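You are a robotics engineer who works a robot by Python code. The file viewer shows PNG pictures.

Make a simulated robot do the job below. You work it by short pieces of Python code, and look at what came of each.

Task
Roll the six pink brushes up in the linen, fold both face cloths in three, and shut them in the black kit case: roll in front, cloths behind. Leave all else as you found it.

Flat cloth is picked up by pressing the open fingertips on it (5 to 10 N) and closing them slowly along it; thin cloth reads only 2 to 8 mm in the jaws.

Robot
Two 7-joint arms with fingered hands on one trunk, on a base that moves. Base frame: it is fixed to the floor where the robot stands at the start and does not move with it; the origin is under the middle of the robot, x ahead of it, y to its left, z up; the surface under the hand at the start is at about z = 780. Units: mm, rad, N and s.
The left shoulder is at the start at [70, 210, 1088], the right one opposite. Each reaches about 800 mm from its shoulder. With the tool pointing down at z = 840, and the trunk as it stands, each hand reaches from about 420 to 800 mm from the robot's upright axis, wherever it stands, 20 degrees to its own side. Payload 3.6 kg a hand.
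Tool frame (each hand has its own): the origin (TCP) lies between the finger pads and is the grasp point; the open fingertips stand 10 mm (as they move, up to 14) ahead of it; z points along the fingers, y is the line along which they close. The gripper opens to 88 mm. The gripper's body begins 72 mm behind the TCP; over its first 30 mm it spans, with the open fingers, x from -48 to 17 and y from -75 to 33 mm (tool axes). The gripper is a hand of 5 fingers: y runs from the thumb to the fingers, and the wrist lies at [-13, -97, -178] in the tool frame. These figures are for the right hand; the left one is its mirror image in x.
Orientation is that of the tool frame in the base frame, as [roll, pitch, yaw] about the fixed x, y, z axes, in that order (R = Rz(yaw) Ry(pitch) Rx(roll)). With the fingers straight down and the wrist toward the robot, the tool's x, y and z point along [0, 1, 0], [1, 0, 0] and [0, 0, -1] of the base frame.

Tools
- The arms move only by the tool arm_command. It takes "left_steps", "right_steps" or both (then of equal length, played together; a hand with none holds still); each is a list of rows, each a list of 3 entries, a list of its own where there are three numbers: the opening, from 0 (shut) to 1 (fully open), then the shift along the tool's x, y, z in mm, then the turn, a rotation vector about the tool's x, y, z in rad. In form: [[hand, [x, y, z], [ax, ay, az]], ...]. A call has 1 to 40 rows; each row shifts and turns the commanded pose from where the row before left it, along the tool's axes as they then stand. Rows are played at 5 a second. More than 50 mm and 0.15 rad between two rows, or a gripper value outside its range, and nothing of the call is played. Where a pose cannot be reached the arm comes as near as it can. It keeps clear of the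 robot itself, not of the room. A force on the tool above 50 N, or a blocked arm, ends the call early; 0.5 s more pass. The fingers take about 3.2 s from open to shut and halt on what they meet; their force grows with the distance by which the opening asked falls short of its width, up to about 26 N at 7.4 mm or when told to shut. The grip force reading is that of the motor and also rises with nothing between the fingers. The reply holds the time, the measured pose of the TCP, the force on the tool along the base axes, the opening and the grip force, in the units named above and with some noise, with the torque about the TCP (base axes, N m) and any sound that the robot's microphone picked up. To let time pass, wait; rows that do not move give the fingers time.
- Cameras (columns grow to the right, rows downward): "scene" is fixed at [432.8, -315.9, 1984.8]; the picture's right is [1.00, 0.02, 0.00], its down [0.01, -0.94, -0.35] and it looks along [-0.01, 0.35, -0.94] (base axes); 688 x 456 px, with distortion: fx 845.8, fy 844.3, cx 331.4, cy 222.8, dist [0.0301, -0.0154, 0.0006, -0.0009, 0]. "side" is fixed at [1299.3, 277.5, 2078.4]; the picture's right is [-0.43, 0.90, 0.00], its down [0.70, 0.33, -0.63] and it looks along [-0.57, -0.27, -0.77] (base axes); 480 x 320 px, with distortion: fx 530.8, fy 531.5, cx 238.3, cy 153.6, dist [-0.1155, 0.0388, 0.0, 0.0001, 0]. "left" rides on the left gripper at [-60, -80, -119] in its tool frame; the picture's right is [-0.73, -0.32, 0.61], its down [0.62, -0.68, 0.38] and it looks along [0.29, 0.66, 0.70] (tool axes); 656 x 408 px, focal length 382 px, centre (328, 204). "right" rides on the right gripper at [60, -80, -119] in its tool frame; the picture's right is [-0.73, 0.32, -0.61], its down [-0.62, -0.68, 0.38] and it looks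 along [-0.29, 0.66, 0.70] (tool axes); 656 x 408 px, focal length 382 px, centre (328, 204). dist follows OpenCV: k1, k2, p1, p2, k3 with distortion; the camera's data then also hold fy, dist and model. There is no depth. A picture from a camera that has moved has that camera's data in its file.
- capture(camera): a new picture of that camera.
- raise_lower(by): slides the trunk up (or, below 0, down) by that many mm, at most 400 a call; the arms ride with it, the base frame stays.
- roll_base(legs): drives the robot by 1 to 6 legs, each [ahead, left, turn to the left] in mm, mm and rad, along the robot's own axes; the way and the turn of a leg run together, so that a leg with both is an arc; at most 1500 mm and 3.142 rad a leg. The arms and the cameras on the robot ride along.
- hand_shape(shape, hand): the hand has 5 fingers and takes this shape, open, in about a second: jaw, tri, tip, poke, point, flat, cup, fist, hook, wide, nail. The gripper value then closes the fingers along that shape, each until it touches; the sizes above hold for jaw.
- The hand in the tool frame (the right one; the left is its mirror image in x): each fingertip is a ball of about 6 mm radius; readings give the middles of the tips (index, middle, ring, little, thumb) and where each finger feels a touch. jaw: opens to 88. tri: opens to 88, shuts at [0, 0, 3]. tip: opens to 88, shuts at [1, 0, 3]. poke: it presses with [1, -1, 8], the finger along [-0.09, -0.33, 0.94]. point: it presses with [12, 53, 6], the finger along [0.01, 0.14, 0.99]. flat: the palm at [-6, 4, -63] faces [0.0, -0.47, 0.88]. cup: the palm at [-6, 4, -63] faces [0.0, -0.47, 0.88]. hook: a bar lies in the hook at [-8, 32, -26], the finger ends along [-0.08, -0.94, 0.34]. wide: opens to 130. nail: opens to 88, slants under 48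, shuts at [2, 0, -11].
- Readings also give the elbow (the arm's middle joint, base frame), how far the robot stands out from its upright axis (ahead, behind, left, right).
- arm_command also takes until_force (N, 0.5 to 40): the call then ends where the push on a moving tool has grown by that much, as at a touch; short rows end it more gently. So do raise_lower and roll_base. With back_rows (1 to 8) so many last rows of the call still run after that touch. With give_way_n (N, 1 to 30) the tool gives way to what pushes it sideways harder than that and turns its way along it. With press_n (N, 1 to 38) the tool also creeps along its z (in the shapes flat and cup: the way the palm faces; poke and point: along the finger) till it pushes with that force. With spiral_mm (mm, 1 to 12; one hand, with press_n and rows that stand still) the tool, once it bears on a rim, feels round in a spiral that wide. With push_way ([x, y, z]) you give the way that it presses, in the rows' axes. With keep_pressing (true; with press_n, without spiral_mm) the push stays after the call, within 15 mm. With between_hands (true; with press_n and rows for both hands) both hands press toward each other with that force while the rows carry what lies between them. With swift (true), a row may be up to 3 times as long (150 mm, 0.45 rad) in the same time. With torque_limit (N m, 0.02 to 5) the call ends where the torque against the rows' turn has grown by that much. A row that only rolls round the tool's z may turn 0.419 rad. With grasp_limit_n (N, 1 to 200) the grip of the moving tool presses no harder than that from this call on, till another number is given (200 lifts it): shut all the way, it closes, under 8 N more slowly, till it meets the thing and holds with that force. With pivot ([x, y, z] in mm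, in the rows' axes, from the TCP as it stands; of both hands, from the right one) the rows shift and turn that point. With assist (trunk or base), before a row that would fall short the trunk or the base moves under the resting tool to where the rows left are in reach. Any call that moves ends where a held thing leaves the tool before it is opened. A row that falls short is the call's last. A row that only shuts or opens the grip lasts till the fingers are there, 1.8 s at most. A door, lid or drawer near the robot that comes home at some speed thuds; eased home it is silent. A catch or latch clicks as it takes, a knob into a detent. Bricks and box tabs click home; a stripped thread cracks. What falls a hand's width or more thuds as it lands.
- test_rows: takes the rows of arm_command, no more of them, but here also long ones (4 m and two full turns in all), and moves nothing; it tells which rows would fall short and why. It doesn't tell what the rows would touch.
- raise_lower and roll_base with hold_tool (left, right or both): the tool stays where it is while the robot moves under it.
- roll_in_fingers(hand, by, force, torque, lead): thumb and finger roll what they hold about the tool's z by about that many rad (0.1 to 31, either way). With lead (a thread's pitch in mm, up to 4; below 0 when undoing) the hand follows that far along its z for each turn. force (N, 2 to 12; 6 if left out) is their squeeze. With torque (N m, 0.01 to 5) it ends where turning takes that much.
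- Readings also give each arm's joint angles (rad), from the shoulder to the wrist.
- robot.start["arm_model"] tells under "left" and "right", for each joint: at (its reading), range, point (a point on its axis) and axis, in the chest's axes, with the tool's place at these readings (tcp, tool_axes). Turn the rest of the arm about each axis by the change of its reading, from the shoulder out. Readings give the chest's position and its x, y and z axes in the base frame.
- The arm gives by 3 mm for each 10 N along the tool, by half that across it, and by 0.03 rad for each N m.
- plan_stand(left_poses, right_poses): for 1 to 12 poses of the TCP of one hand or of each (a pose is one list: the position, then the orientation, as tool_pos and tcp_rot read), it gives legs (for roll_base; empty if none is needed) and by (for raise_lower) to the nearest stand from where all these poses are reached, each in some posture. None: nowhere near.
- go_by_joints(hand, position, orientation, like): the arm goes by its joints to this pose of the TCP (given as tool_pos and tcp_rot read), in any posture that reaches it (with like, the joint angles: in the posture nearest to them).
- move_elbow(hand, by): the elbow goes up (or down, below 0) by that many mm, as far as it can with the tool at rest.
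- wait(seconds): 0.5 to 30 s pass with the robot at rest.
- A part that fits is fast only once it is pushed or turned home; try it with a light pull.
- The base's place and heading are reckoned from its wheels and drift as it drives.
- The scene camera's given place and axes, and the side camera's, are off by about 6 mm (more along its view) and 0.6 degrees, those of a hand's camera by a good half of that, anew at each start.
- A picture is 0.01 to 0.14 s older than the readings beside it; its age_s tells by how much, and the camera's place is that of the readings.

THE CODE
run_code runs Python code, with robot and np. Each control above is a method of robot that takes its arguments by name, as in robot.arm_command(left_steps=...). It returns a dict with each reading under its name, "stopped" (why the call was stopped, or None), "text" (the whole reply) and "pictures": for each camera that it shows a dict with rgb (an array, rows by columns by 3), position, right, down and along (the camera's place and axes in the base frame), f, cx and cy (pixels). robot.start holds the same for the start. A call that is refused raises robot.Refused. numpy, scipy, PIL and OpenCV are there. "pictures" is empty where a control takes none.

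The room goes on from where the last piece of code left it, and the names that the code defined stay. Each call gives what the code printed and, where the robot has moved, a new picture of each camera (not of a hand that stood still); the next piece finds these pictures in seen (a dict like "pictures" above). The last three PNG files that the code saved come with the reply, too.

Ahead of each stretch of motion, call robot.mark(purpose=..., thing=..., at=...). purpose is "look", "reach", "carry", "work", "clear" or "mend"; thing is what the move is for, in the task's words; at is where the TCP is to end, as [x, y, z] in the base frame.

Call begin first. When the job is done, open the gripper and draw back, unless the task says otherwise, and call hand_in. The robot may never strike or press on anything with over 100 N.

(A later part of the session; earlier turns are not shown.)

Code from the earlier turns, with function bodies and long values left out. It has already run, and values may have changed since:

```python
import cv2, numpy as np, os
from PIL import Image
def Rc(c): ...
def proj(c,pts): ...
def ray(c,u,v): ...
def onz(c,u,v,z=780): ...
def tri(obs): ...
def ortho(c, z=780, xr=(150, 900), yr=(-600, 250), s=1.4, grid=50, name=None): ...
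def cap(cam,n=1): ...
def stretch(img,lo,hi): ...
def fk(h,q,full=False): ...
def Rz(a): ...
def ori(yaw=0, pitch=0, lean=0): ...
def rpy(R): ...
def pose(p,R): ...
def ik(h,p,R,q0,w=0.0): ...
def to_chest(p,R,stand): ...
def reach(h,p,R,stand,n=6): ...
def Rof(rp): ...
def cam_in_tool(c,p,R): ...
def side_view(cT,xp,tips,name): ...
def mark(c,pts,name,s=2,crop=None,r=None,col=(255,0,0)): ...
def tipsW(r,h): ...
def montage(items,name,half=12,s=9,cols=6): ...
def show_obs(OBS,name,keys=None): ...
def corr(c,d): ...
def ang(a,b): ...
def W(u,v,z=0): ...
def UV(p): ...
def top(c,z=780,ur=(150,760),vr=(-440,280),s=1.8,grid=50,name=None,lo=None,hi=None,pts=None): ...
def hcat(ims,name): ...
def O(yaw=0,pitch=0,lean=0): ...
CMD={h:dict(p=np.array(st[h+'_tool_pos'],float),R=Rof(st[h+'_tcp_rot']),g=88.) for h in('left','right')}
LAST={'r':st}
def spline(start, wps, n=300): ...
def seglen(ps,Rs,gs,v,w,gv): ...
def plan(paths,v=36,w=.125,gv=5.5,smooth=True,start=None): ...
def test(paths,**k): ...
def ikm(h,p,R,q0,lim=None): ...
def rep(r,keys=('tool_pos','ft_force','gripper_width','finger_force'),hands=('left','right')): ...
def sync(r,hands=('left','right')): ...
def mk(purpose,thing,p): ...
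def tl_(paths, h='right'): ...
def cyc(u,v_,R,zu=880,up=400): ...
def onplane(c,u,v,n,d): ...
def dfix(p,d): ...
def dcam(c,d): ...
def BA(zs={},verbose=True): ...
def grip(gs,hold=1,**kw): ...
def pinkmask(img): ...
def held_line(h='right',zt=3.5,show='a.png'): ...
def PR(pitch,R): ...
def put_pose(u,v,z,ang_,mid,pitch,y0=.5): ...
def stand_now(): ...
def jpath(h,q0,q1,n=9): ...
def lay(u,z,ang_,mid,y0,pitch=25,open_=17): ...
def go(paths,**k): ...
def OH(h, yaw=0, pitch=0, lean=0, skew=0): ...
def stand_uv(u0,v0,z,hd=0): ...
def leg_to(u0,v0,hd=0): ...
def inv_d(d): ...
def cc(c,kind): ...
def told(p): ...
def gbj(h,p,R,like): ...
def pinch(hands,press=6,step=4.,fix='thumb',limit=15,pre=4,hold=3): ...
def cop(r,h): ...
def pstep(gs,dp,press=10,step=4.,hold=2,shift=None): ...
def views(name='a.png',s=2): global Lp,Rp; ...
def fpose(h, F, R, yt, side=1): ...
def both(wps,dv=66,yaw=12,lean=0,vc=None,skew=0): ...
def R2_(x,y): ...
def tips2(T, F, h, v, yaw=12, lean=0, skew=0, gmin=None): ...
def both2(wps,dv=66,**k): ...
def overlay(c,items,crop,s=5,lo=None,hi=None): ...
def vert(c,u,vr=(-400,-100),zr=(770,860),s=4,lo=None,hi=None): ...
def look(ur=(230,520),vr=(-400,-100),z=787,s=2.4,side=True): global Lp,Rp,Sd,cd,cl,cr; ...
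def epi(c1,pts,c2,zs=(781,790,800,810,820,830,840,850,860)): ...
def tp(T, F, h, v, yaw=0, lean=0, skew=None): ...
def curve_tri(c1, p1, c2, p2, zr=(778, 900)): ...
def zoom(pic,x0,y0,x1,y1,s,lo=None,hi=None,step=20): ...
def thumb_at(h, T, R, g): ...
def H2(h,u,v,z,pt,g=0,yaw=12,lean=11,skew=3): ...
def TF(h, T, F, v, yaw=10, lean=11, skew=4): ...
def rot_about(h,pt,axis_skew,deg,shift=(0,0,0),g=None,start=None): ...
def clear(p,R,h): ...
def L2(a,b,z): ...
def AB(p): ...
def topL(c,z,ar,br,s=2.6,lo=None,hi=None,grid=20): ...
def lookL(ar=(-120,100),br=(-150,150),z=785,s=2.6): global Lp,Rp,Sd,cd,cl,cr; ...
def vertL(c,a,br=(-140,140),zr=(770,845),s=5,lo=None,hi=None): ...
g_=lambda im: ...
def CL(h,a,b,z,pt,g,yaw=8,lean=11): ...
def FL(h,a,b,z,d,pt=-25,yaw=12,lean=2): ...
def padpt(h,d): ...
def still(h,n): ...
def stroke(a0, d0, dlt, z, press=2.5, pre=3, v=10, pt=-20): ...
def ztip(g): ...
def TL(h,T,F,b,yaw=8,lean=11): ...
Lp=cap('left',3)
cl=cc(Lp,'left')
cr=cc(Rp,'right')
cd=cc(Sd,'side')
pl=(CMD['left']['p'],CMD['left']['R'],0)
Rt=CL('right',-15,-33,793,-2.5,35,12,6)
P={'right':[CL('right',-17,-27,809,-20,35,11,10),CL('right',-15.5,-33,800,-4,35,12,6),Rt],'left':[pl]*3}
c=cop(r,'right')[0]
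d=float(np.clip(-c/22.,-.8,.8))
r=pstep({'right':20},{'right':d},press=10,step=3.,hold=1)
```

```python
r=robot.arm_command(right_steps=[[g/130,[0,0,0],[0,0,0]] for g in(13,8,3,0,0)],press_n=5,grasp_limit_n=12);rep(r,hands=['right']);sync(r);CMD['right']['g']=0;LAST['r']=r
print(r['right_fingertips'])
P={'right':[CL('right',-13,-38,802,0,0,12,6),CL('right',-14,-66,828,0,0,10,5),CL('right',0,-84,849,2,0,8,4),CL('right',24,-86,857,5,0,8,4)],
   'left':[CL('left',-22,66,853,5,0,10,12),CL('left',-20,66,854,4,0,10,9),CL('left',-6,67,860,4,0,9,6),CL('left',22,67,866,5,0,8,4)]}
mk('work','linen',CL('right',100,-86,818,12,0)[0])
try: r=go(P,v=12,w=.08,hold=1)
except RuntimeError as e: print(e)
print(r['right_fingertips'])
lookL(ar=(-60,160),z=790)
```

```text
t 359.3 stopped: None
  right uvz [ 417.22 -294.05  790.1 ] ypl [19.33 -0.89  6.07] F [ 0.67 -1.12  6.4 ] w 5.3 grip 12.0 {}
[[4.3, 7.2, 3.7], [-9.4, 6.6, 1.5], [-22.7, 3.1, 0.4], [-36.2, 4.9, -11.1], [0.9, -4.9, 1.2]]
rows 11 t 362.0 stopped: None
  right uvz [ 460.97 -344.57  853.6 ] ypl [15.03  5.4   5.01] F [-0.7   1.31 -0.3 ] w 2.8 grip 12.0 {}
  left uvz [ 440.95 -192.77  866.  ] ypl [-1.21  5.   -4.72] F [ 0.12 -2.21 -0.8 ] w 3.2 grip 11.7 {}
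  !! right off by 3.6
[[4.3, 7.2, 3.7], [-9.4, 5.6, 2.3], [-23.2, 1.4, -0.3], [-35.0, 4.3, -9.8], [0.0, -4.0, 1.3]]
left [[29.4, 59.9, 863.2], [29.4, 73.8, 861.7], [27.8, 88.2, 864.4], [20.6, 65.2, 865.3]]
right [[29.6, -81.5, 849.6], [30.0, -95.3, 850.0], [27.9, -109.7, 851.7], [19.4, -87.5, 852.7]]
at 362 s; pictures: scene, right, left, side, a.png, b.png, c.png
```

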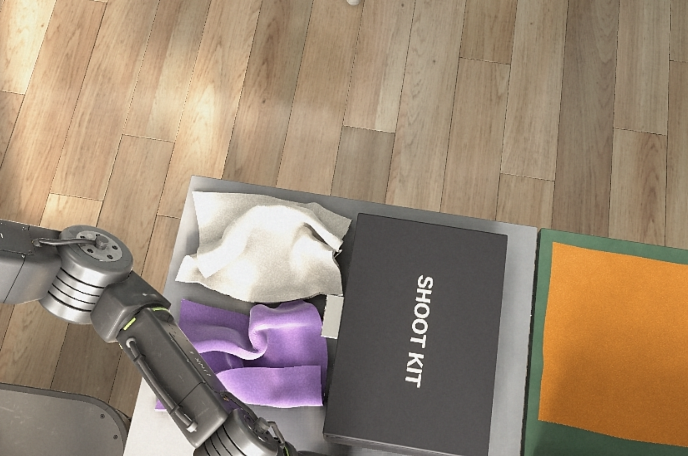

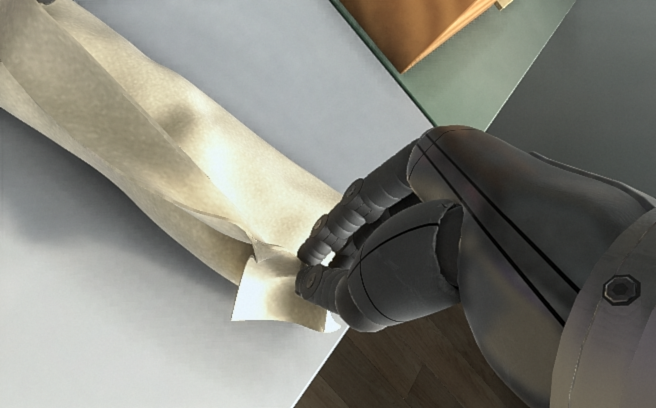

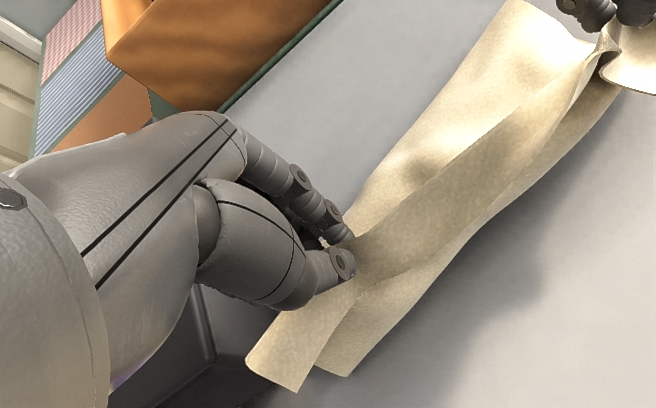

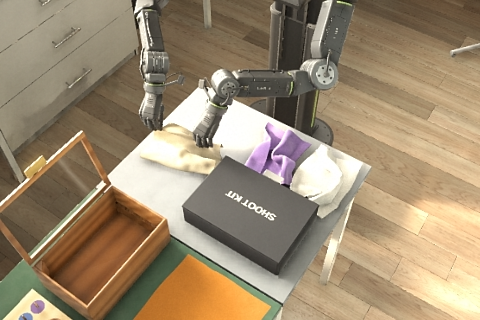

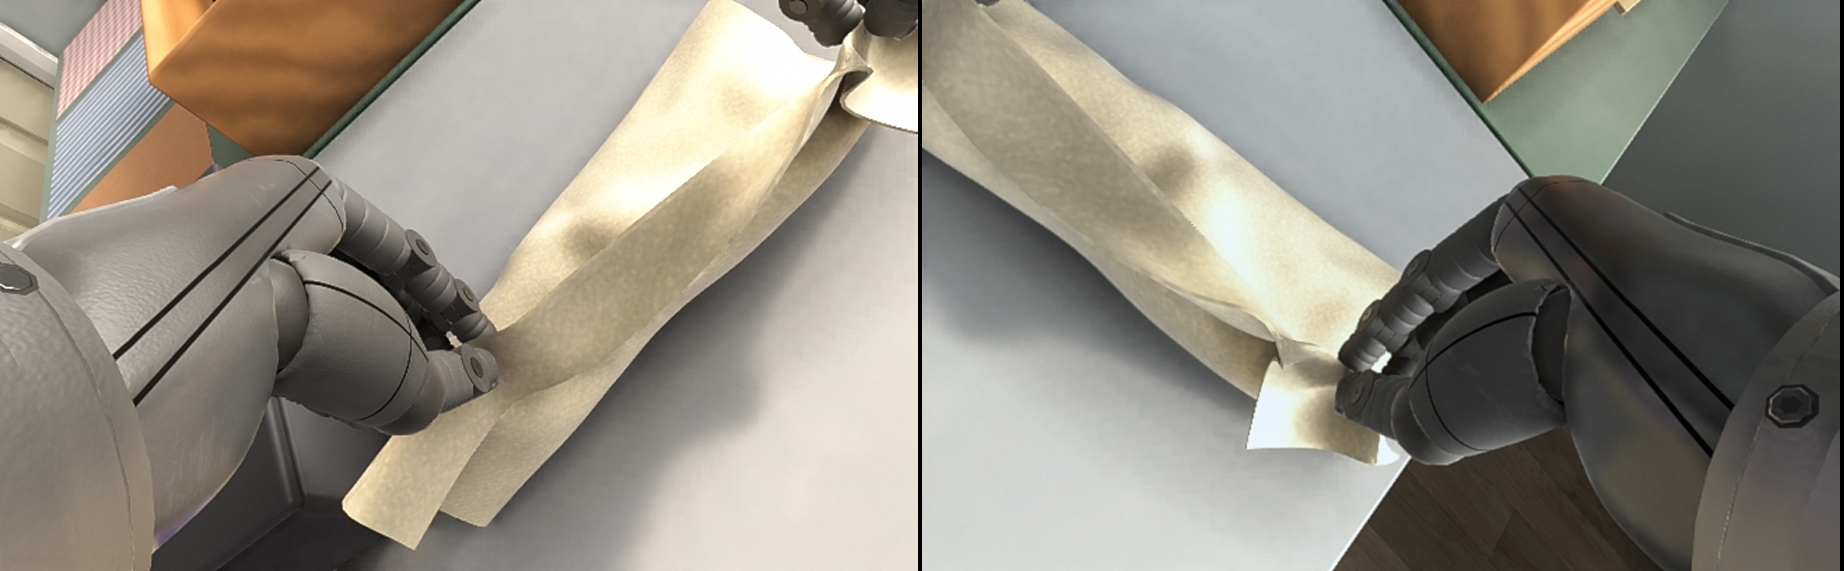

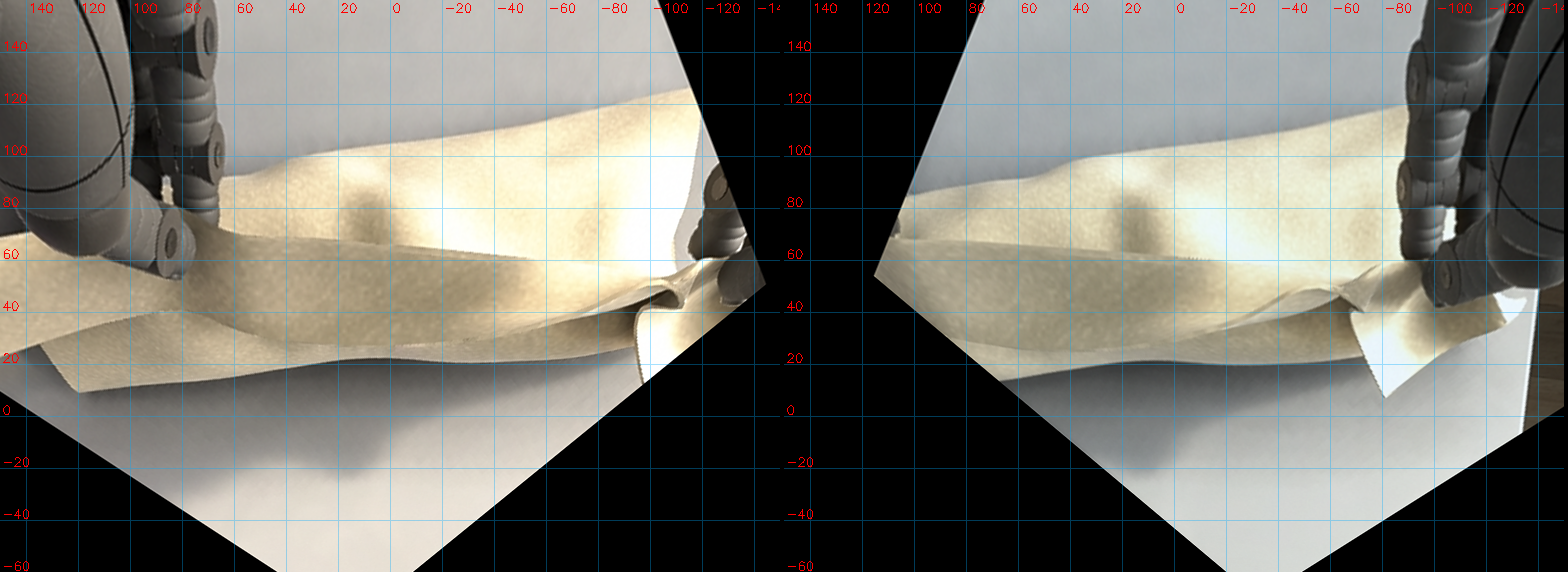

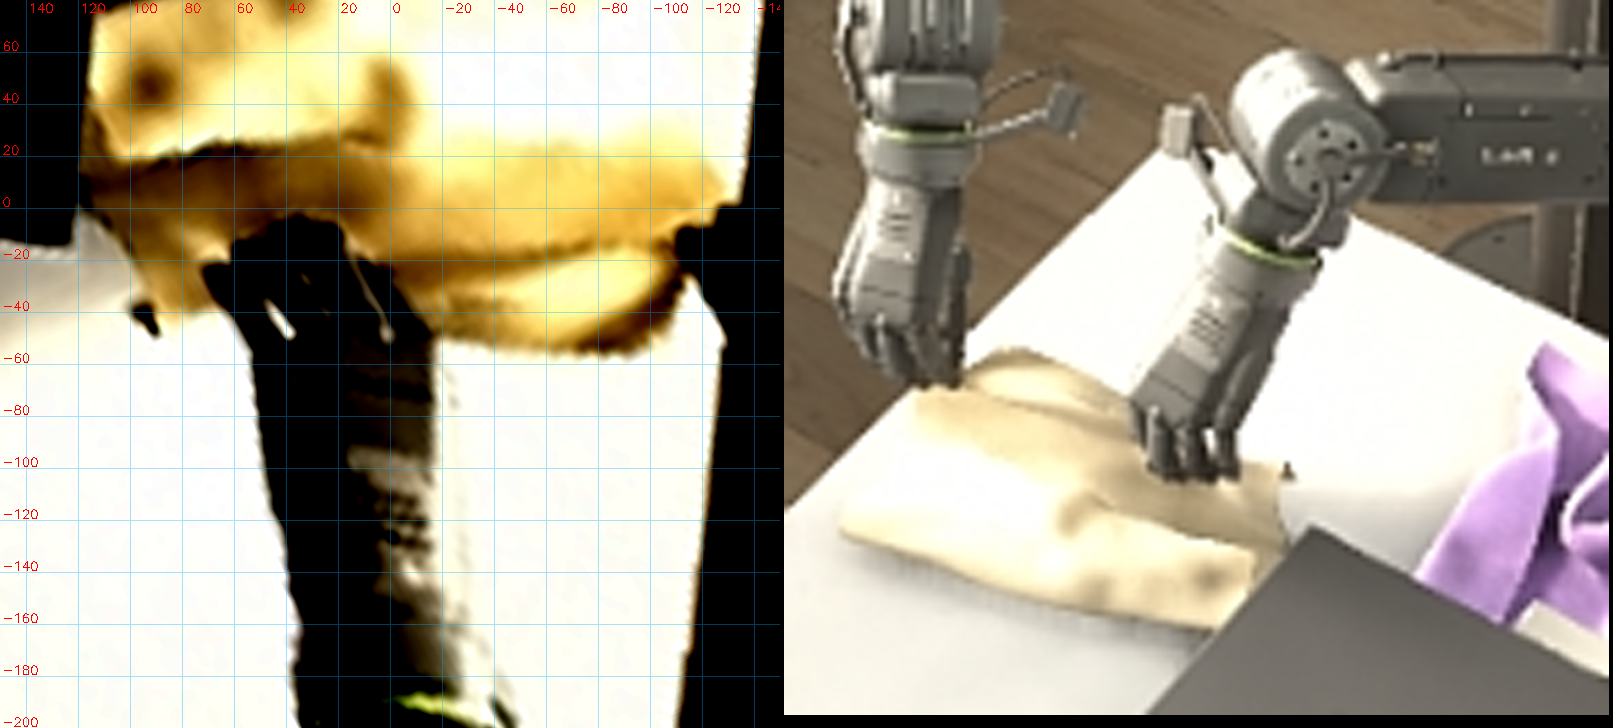

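```python
sync(LAST['r'])
P={'right':[CL('right',58,-82,851,7,0,8,4),CL('right',90,-80,835,9,0,8,4),CL('right',109,-79,817,10,0,8,4)],
   'left':[CL('left',55,68,860,7,0,8,4),CL('left',86,69,838,9,0,8,3),CL('left',101,70,815,10,0,8,3)]}
try: r=go(P,v=11,w=.08,hold=1)
except RuntimeError as e: print(e)
lookL(ar=(-20,180),z=800)
```

```text
NOT RUN: right hand would fall short: row 9, 10 (row 9: the arm is stretched; short by 6.0 mm and 0.0 rad; the last pose is in reach with the trunk moved by -50.0 mm; with assist the robot looks for a place from which the rows are in reach)
short
left [[29.4, 59.9, 863.2], [29.4, 73.8, 861.7], [27.8, 88.2, 864.4], [20.6, 65.2, 865.3]]
right [[29.6, -81.5, 849.6], [30.0, -95.3, 850.0], [27.9, -109.7, 851.7], [19.4, -87.5, 852.7]]
at 362 s; pictures: scene, side, a.png, b.png, c.png
```

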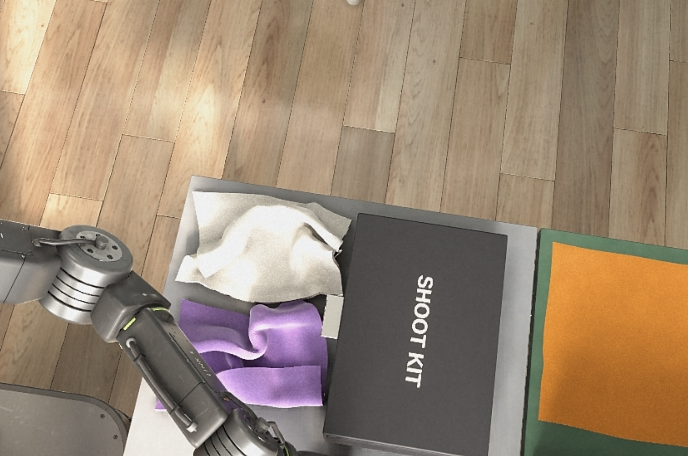

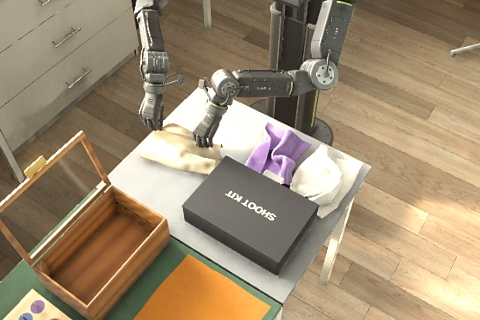

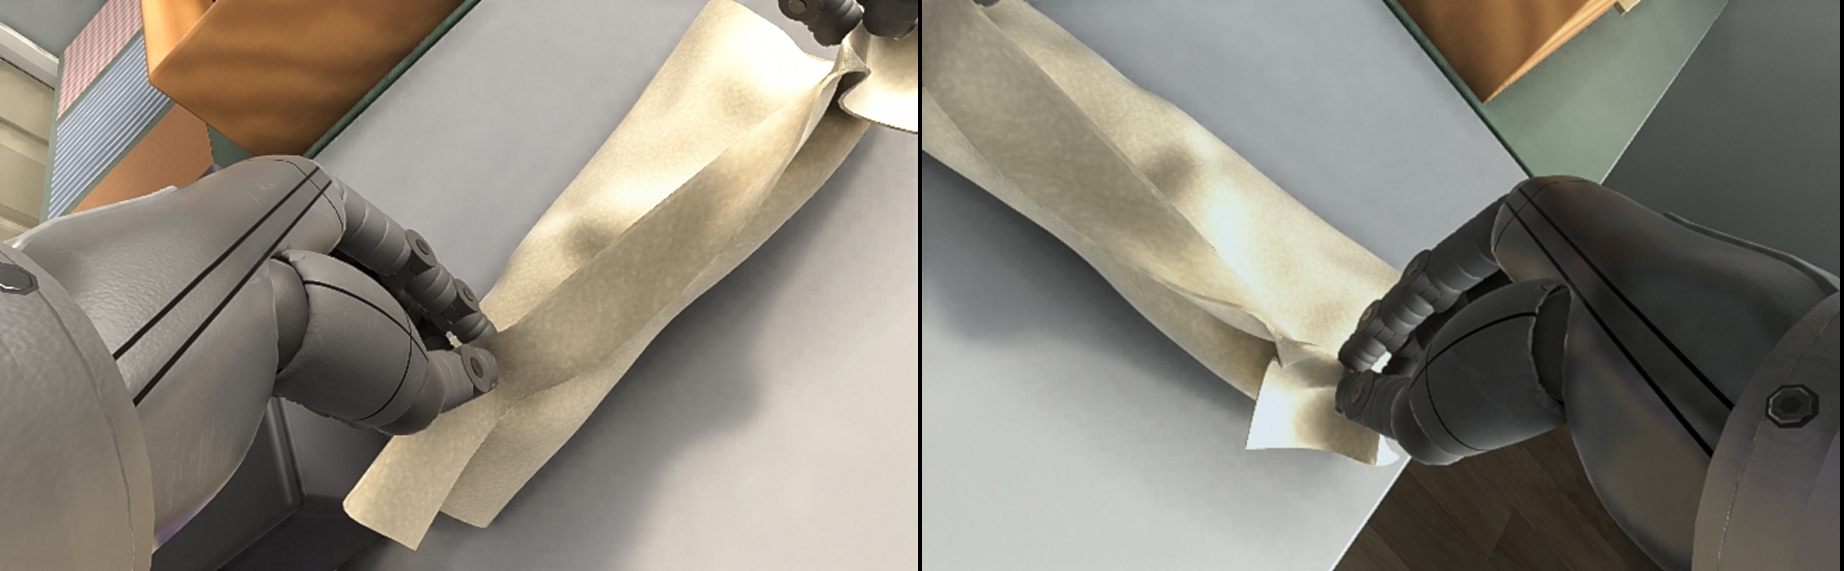

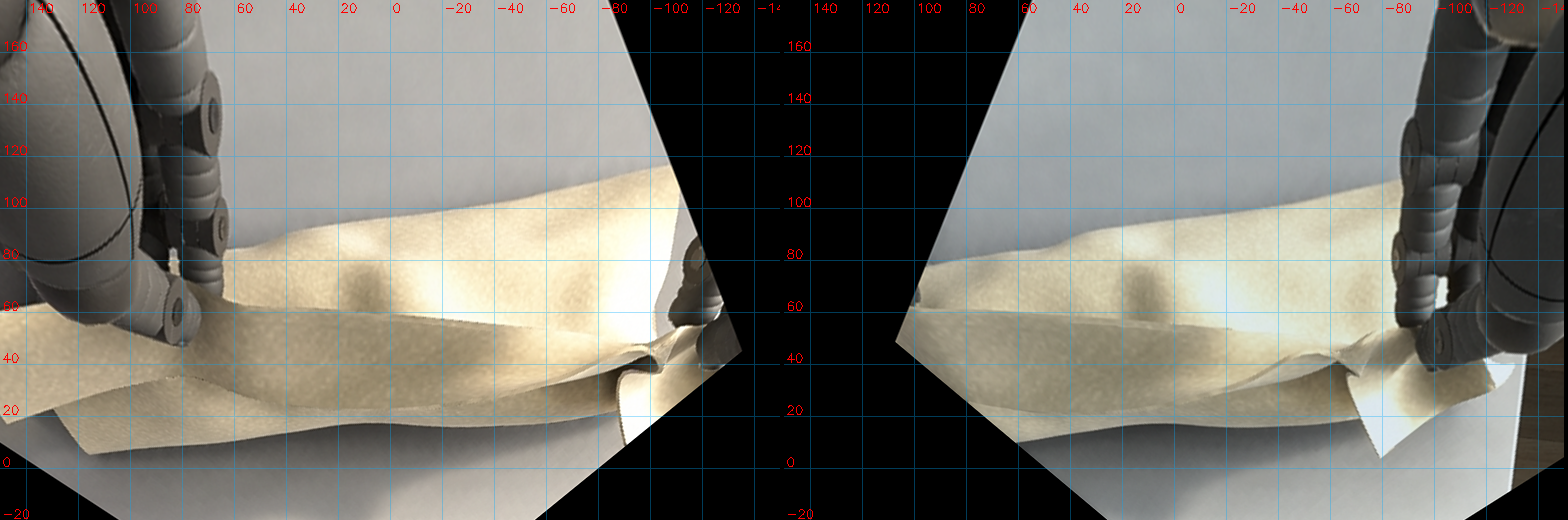

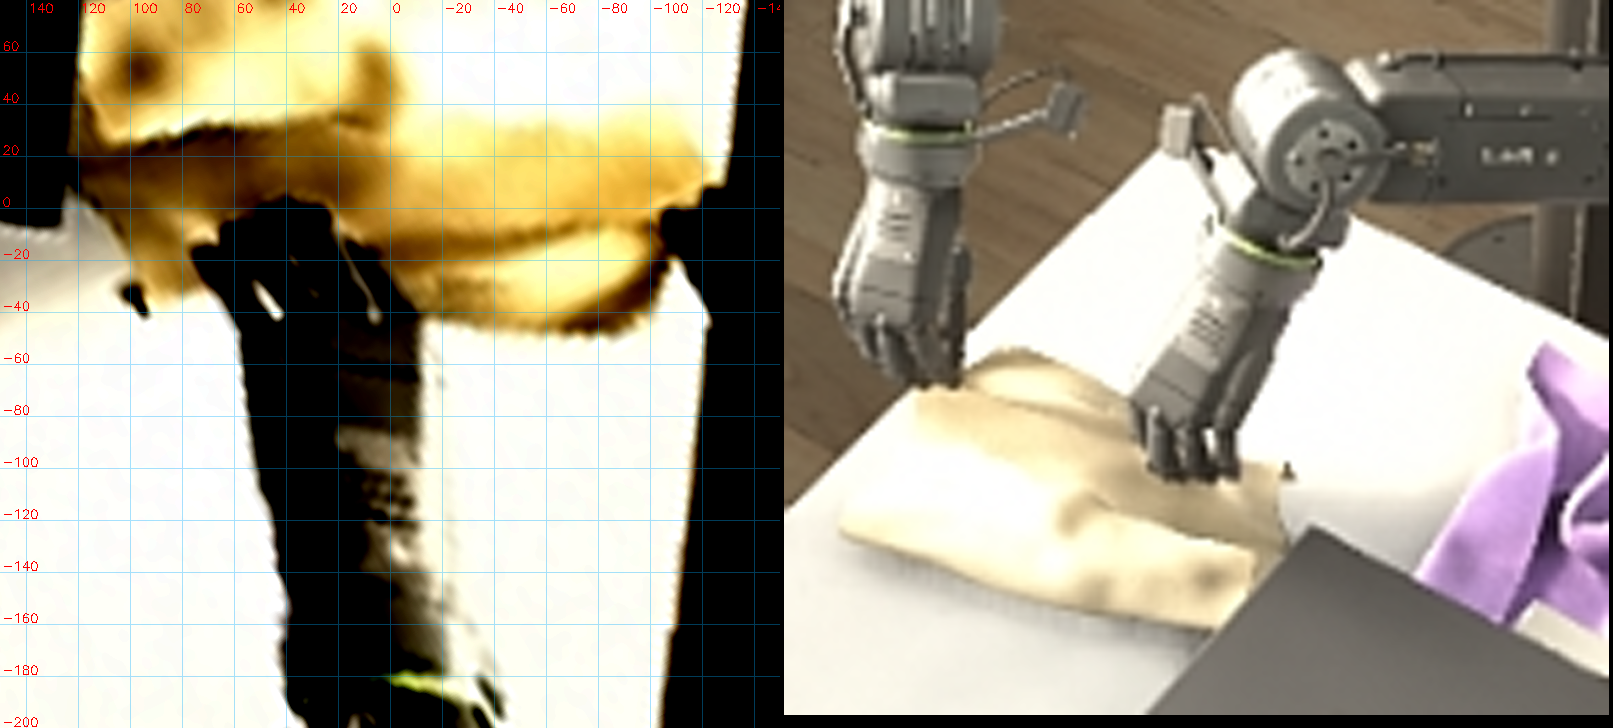

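```python
P={'right':[CL('right',58,-82,851,4,0,8,4),CL('right',90,-80,835,2,0,8,4),CL('right',109,-79,817,1,0,8,4)],
   'left':[CL('left',55,68,860,5,0,8,4),CL('left',86,69,838,4,0,8,3),CL('left',101,70,815,3,0,8,3)]}
ok=True
try: r=go(P,v=11,w=.08,hold=1)
except RuntimeError as e: print(e);ok=False
if ok: lookL(ar=(-20,180),z=800)
```

```text
rows 11 t 365.2 stopped: None
  right uvz [ 546.63 -326.31  816.  ] ypl [15.2   1.12  3.78] F [-1.23 -0.58  0.  ] w 2.8 grip 12.3 {}
  left uvz [ 518.93 -179.37  814.4 ] ypl [-1.21  3.01 -3.5 ] F [-0.23  0.17  0.3 ] w 3.2 grip 12.0 {}
left [[108.5, 63.7, 811.8], [108.6, 77.6, 810.5], [106.9, 92.0, 813.4], [98.8, 69.3, 814.3]]
right [[117.1, -73.8, 812.5], [117.5, -87.7, 813.0], [115.1, -102.0, 814.4], [106.7, -79.8, 814.8]]
at 365 s; pictures: scene, right, left, side, a.png, b.png, c.png
```

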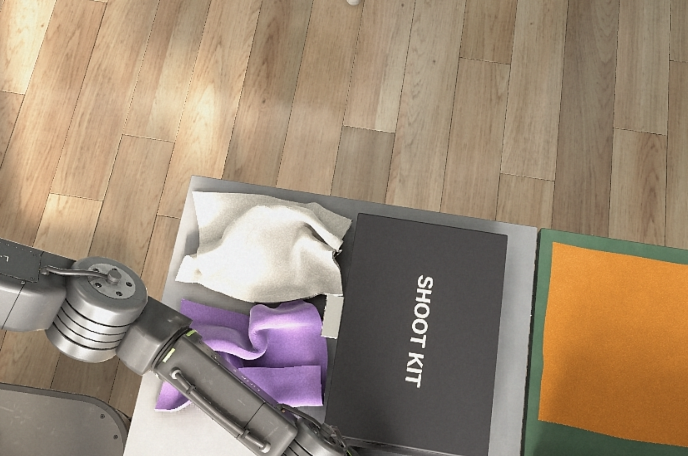

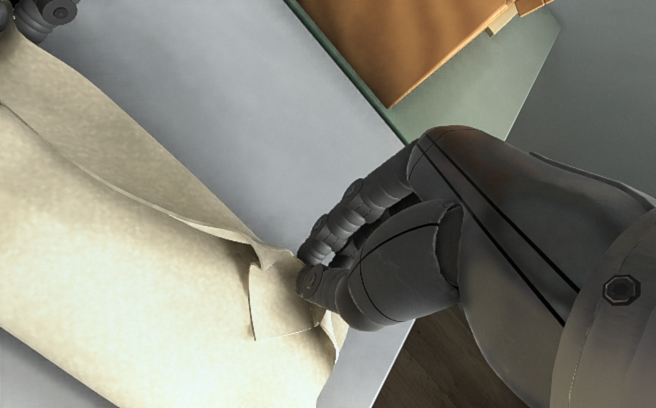

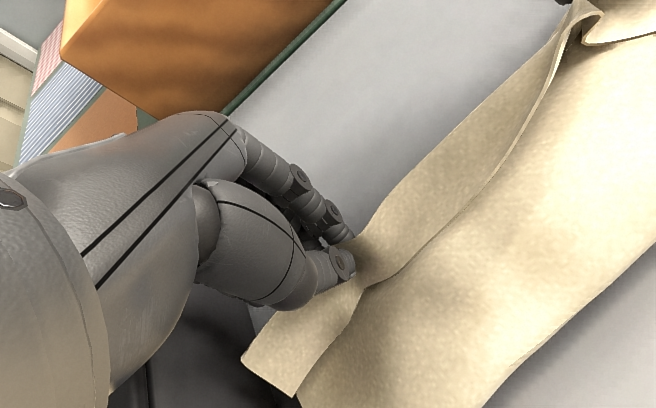

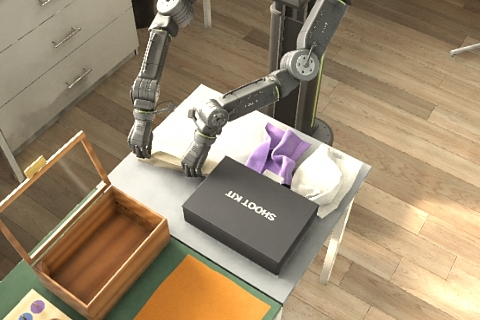

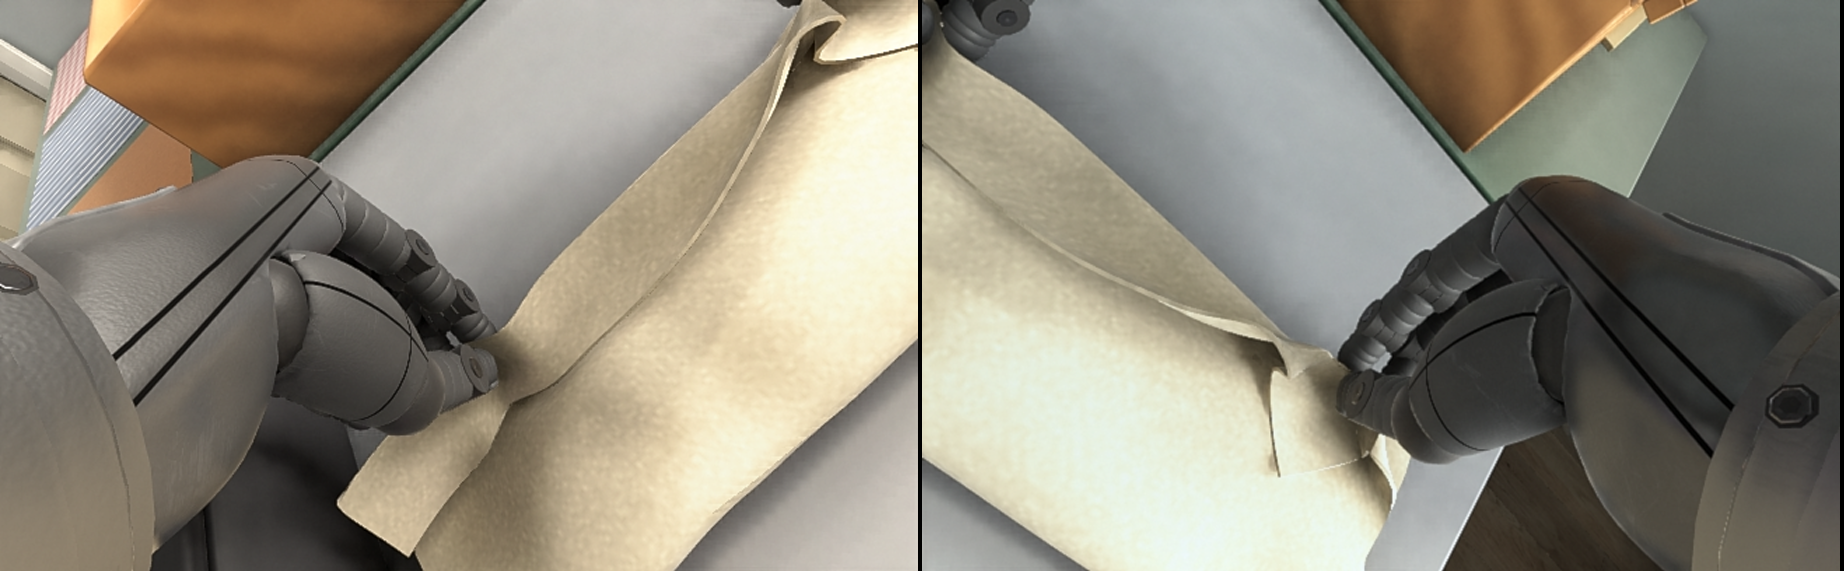

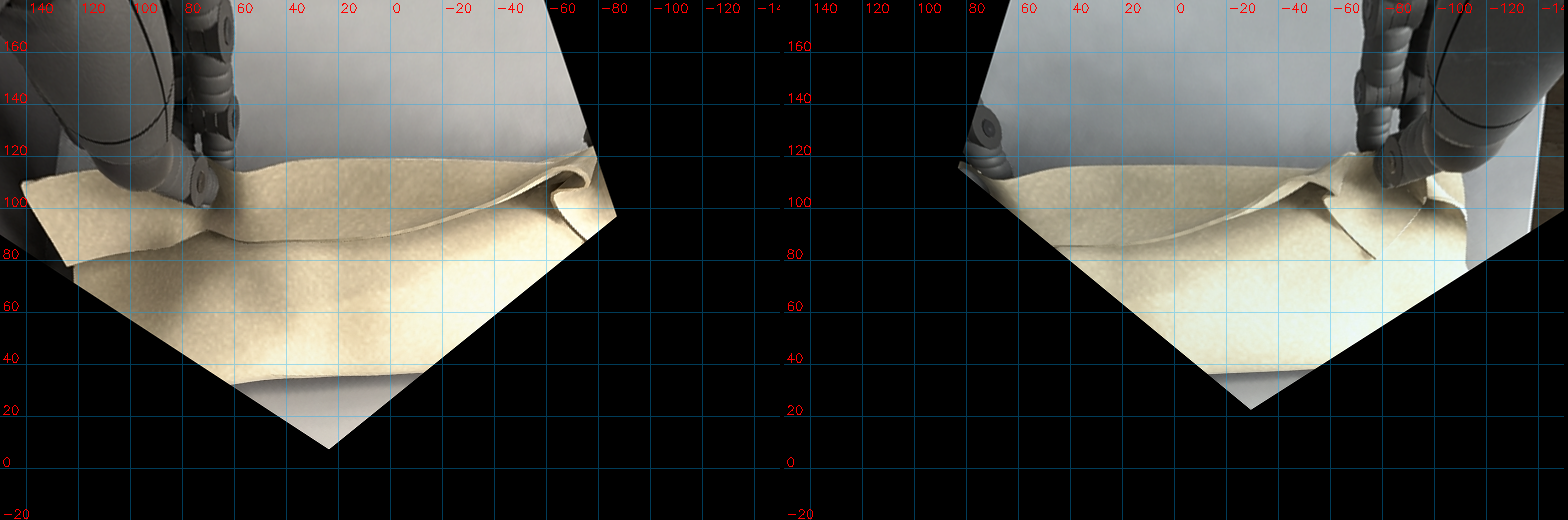

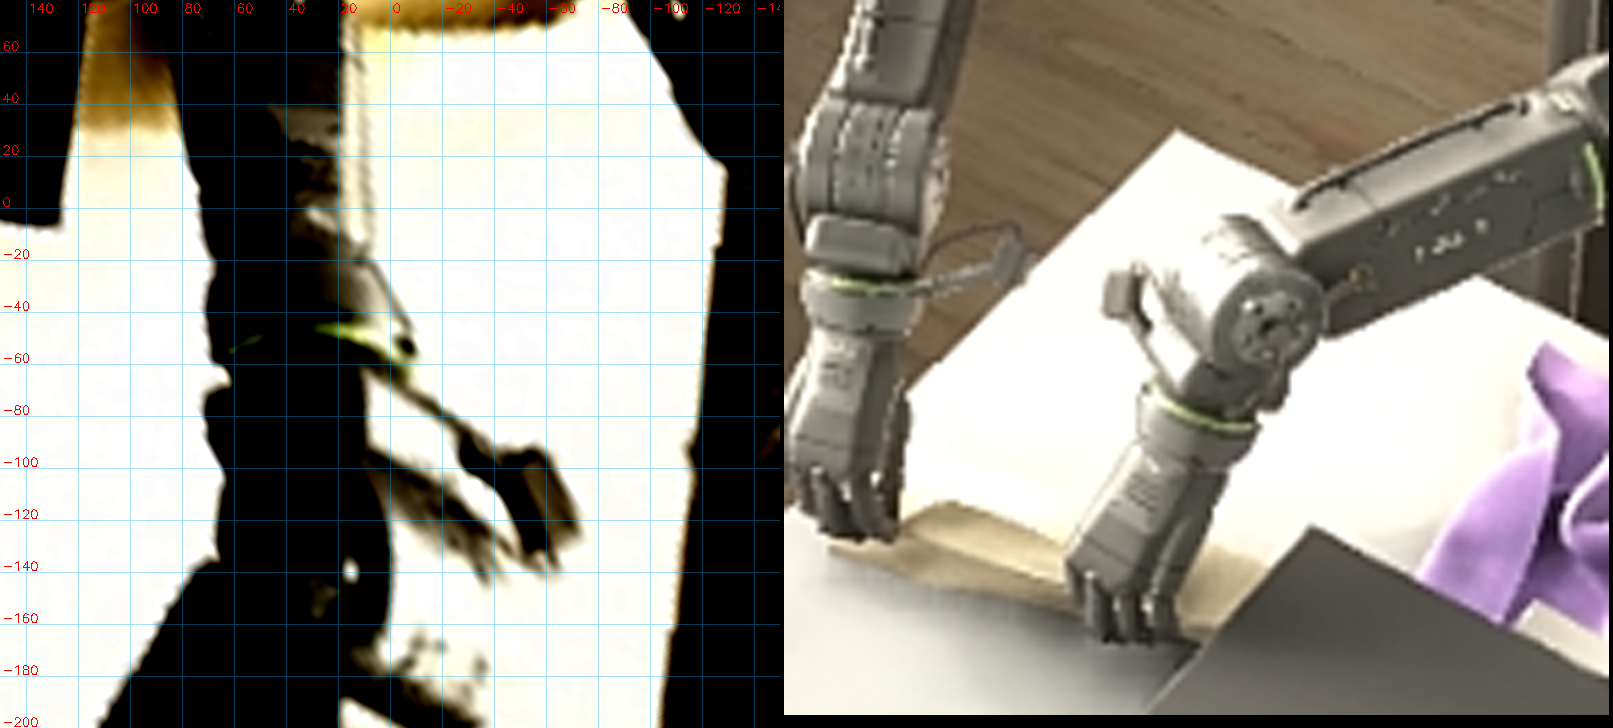

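```python
sync(LAST['r'])
P={'right':[CL('right',121,-77,808,-2,0,8,4),CL('right',124,-77,804,-3,0,8,4)],
   'left':[CL('left',110,70,806,0,0,8,3),CL('left',113,70,802,-1,0,8,3)]}
P2={'right':[CL('right',130,-77,805,-6,16,8,4),CL('right',143,-75,812,-10,26,8,4),CL('right',140,-70,845,-10,30,8,4)],
   'left':[CL('left',119,70,803,-4,16,8,3),CL('left',133,69,810,-8,26,8,3),CL('left',130,64,845,-8,30,8,3)]}
print(test({h:P[h]+P2[h] for h in P},v=9)[:300])
ok=True
try:
    r=go(P,v=7,w=.08)
    mk('clear','linen',P2['right'][-1][0])
    r=go(P2,v=9,w=.08,gv=5,hold=2)
except RuntimeError as e: print(e);ok=False
lookL(ar=(-20,180),z=795)
```

```text
right hand would fall short: row 4 (row 4: the arm is stretched; short by 10.0 mm and 0.035 rad; another posture of the arm reaches the last pose; with assist the robot looks for a place from which the rows are in reach)
left fingertips at the last pose, as now bent (base frame): [[524.0, -265.0, 84
rows 3 t 367.2 stopped: None
  right uvz [ 559.91 -322.45  805.7 ] ypl [14.7  -3.01  3.79] F [-0.34 -0.45 -0.5 ] w 2.8 grip 12.4 {}
  left uvz [ 531.2  -177.58  802.1 ] ypl [-1.09 -1.12 -2.81] F [ 0.06 -0.4   0.4 ] w 3.2 grip 12.1 {}
rows 12 t 371.4 stopped: None
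  right uvz [ 572.83 -314.7   846.5 ] ypl [14.68 -9.99  2.91] F [-0.21 -2.05  0.  ] w 28.1 grip 0.0 {}
  left uvz [ 548.52 -180.61  845.  ] ypl [-1.18 -7.99 -1.79] F [ 0.2   0.03 -0.2 ] w 30.1 grip 0.2 {}
left [[150.3, 57.4, 844.4], [153.0, 70.5, 844.9], [154.2, 85.0, 847.4], [110.0, 68.4, 840.6]]
right [[157.9, -63.2, 847.7], [160.5, -78.4, 846.2], [161.8, -91.1, 849.3], [118.5, -73.1, 840.4]]
at 371 s; pictures: scene, right, left, side, a.png, b.png, c.png
```

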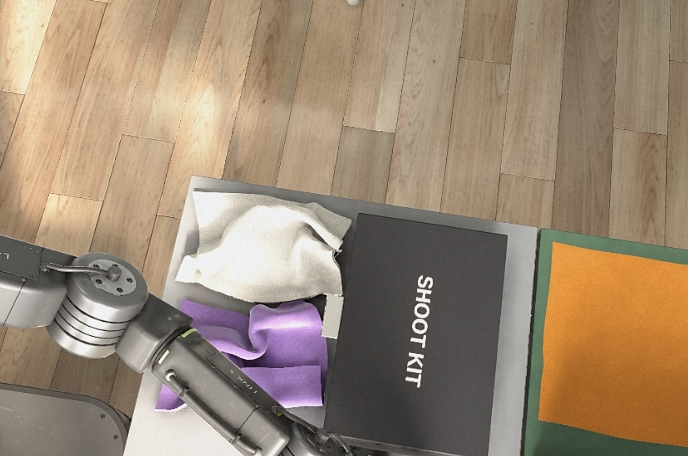

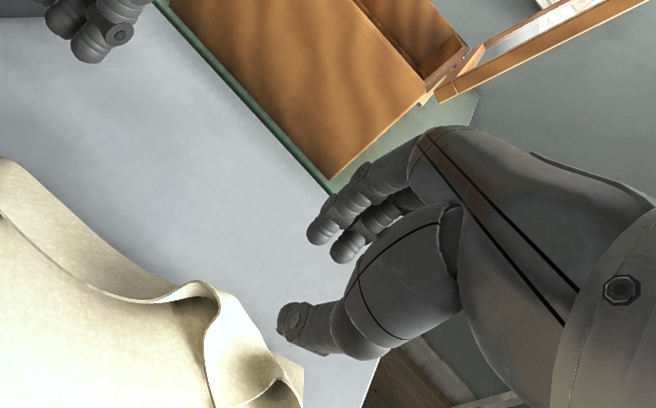

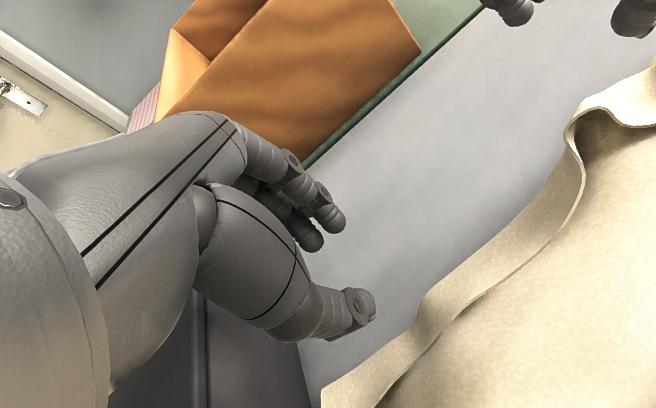

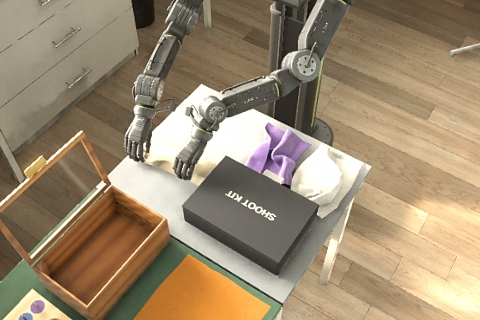

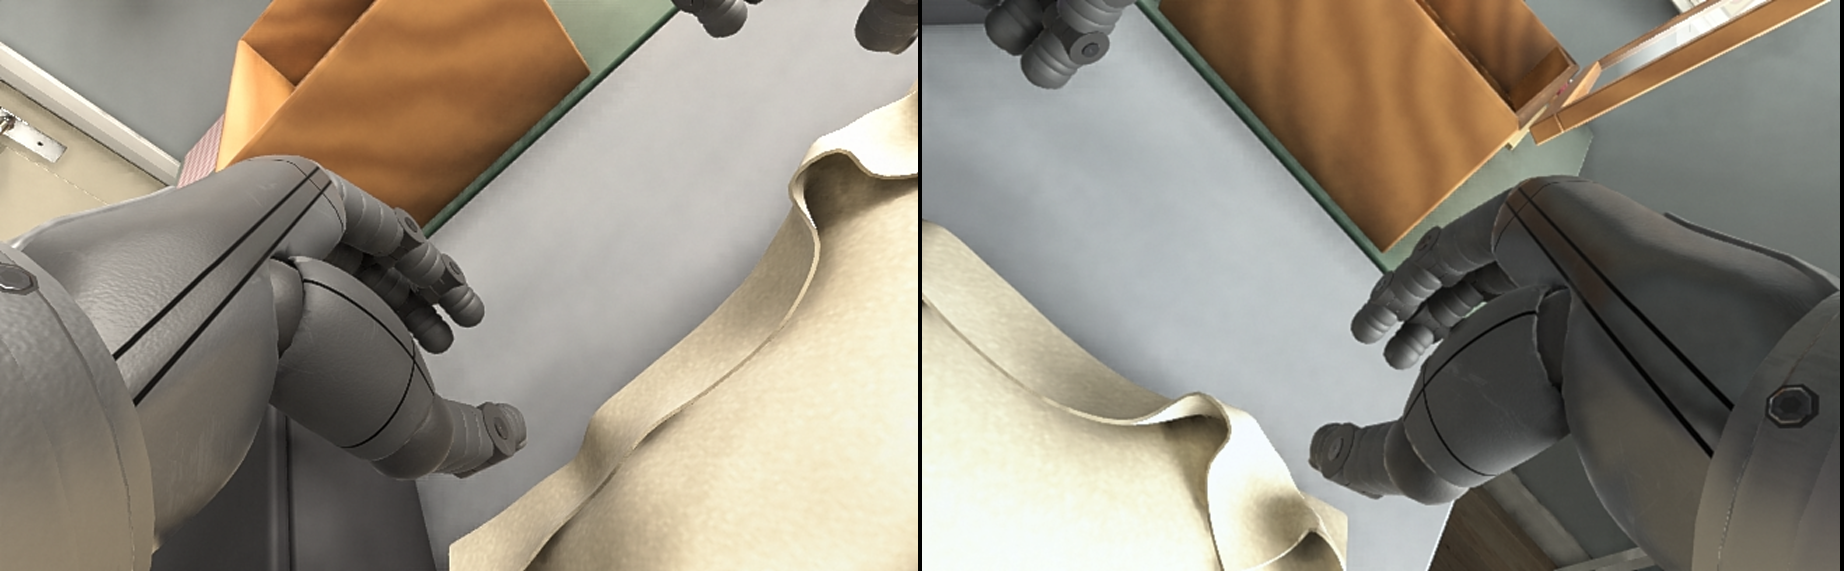

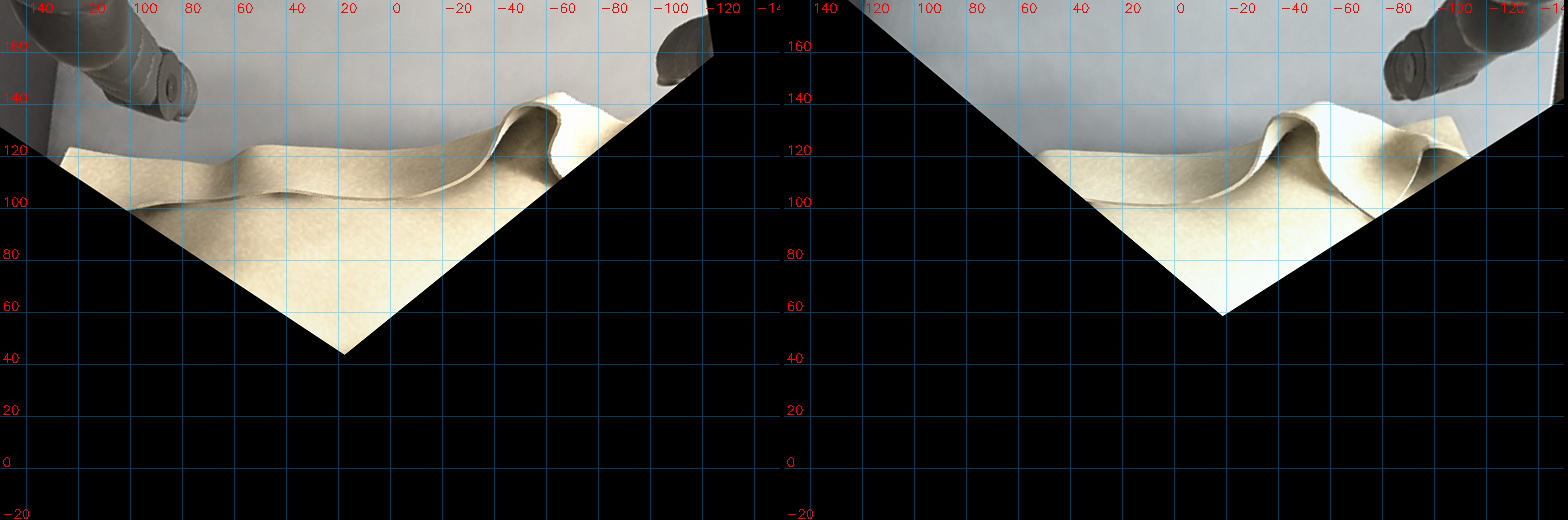

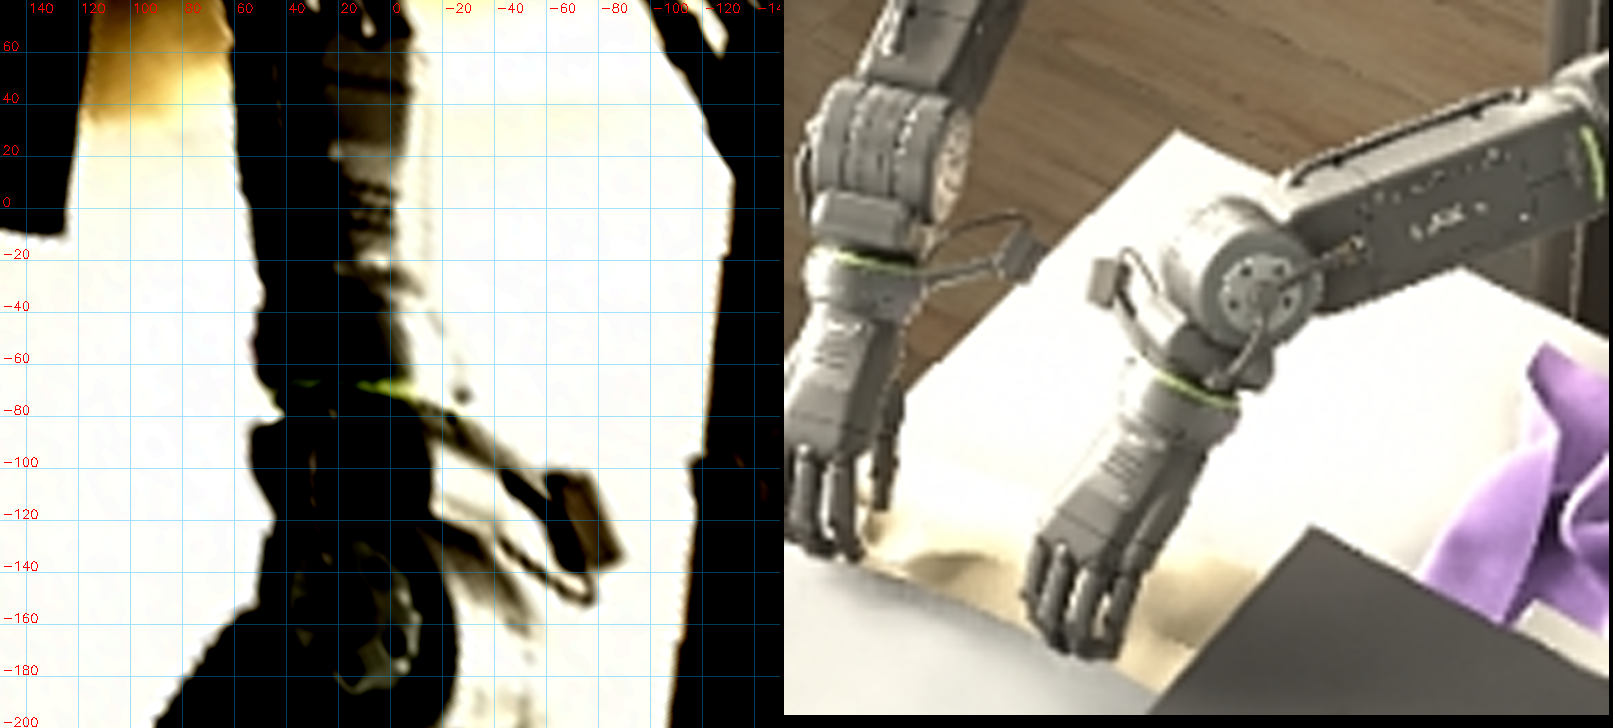

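```python
eL=np.array([(640,437),(700,398),(760,345),(805,290),(817,250),(805,215),(792,185),(810,160),(845,148),(865,170),(910,176)])/1.4
eR=(np.array([(922,297),(960,335),(1020,385),(1080,412),(1130,424),(1165,412),(1195,400),(1222,420),(1210,470),(1210,520),(1222,571)])-[922,0])/1.4
res=curve_tri(cl,eL,cr,eR,zr=(785,830))
print([list(AB(W(*q))) for q in res])
cL=np.array([(630,398),(690,335),(740,280),(770,235)])/1.4
cR=(np.array([(922,222),(960,235),(1020,290),(1080,350),(1130,385),(1180,395),(1200,392),(1240,410)])-[922,0])/1.4
res=curve_tri(cl,cL,cr,cR,zr=(780,830))
print([list(AB(W(*q))) for q in res])
Sd=cap('side',12);cd=cc(Sd,'side')
hcat([topL(cd,800,(0,160),(-150,150),3,lo=120,hi=255),vertL(cr,112,br=(-120,60),zr=(770,830),s=6)],'c.png')
hcat([topL(cl,806,(40,160),(-110,130),3.4,grid=10),topL(cr,806,(40,160),(-130,110),3.4,grid=10)],'b.png')
```

```text
(457.14285714285717, 312.14285714285717) [ 532.89 -201.44  785.  ] 20.2
(500.00000000000006, 284.2857142857143) [ 517.35 -226.05  814.5 ] 0.1
(542.8571428571429, 246.42857142857144) [ 512.   -245.03  829.75] 1.0
(575.0, 207.14285714285717) [ 535.98 -268.48  795.75] 0.1
(583.5714285714286, 178.57142857142858) [ 540.07 -277.57  802.75] 0.1
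(575.0, 153.57142857142858) [ 548.24 -281.94  808.25] 0.1
(565.7142857142858, 132.14285714285714) [ 551.41 -283.17  819.  ] 9.4
(578.5714285714286, 114.28571428571429) [ 546.04 -286.95  829.75] 11.9
(603.5714285714286, 105.71428571428572) [ 542.29 -293.72  829.75] 1.5
(617.8571428571429, 121.42857142857143) [ 544.05 -298.26  814.5 ] 0.1
(650.0, 125.71428571428572) [ 538.9  -305.58  807.5 ] 0.1
[[112.3, 46.3, 785.0], [93.9, 23.8, 814.5], [86.3, 5.6, 829.8], [107.2, -20.6, 795.8], [110.1, -30.2, 802.8], [117.7, -35.5, 808.2], [120.7, -37.1, 819.0], [114.9, -40.2, 829.8], [110.4, -46.4, 829.8], [111.6, -51.2, 814.5], [105.6, -57.8, 807.5]]
(450.00000000000006, 284.2857142857143) [ 523.04 -212.06  825.  ] 4.2
(492.8571428571429, 239.2857142857143) [ 541.67 -235.1   803.  ] 0.1
(528.5714285714286, 200.0) [ 529.28 -252.84  829.75] 4.7
(550.0, 167.85714285714286) [ 568.76 -278.67  781.5 ] 0.1
[[101.2, 36.9, 825.0], [116.9, 11.8, 803.0], [102.5, -4.3, 829.8], [138.5, -34.7, 781.5]]
at 371 s; pictures: c.png, b.png
```

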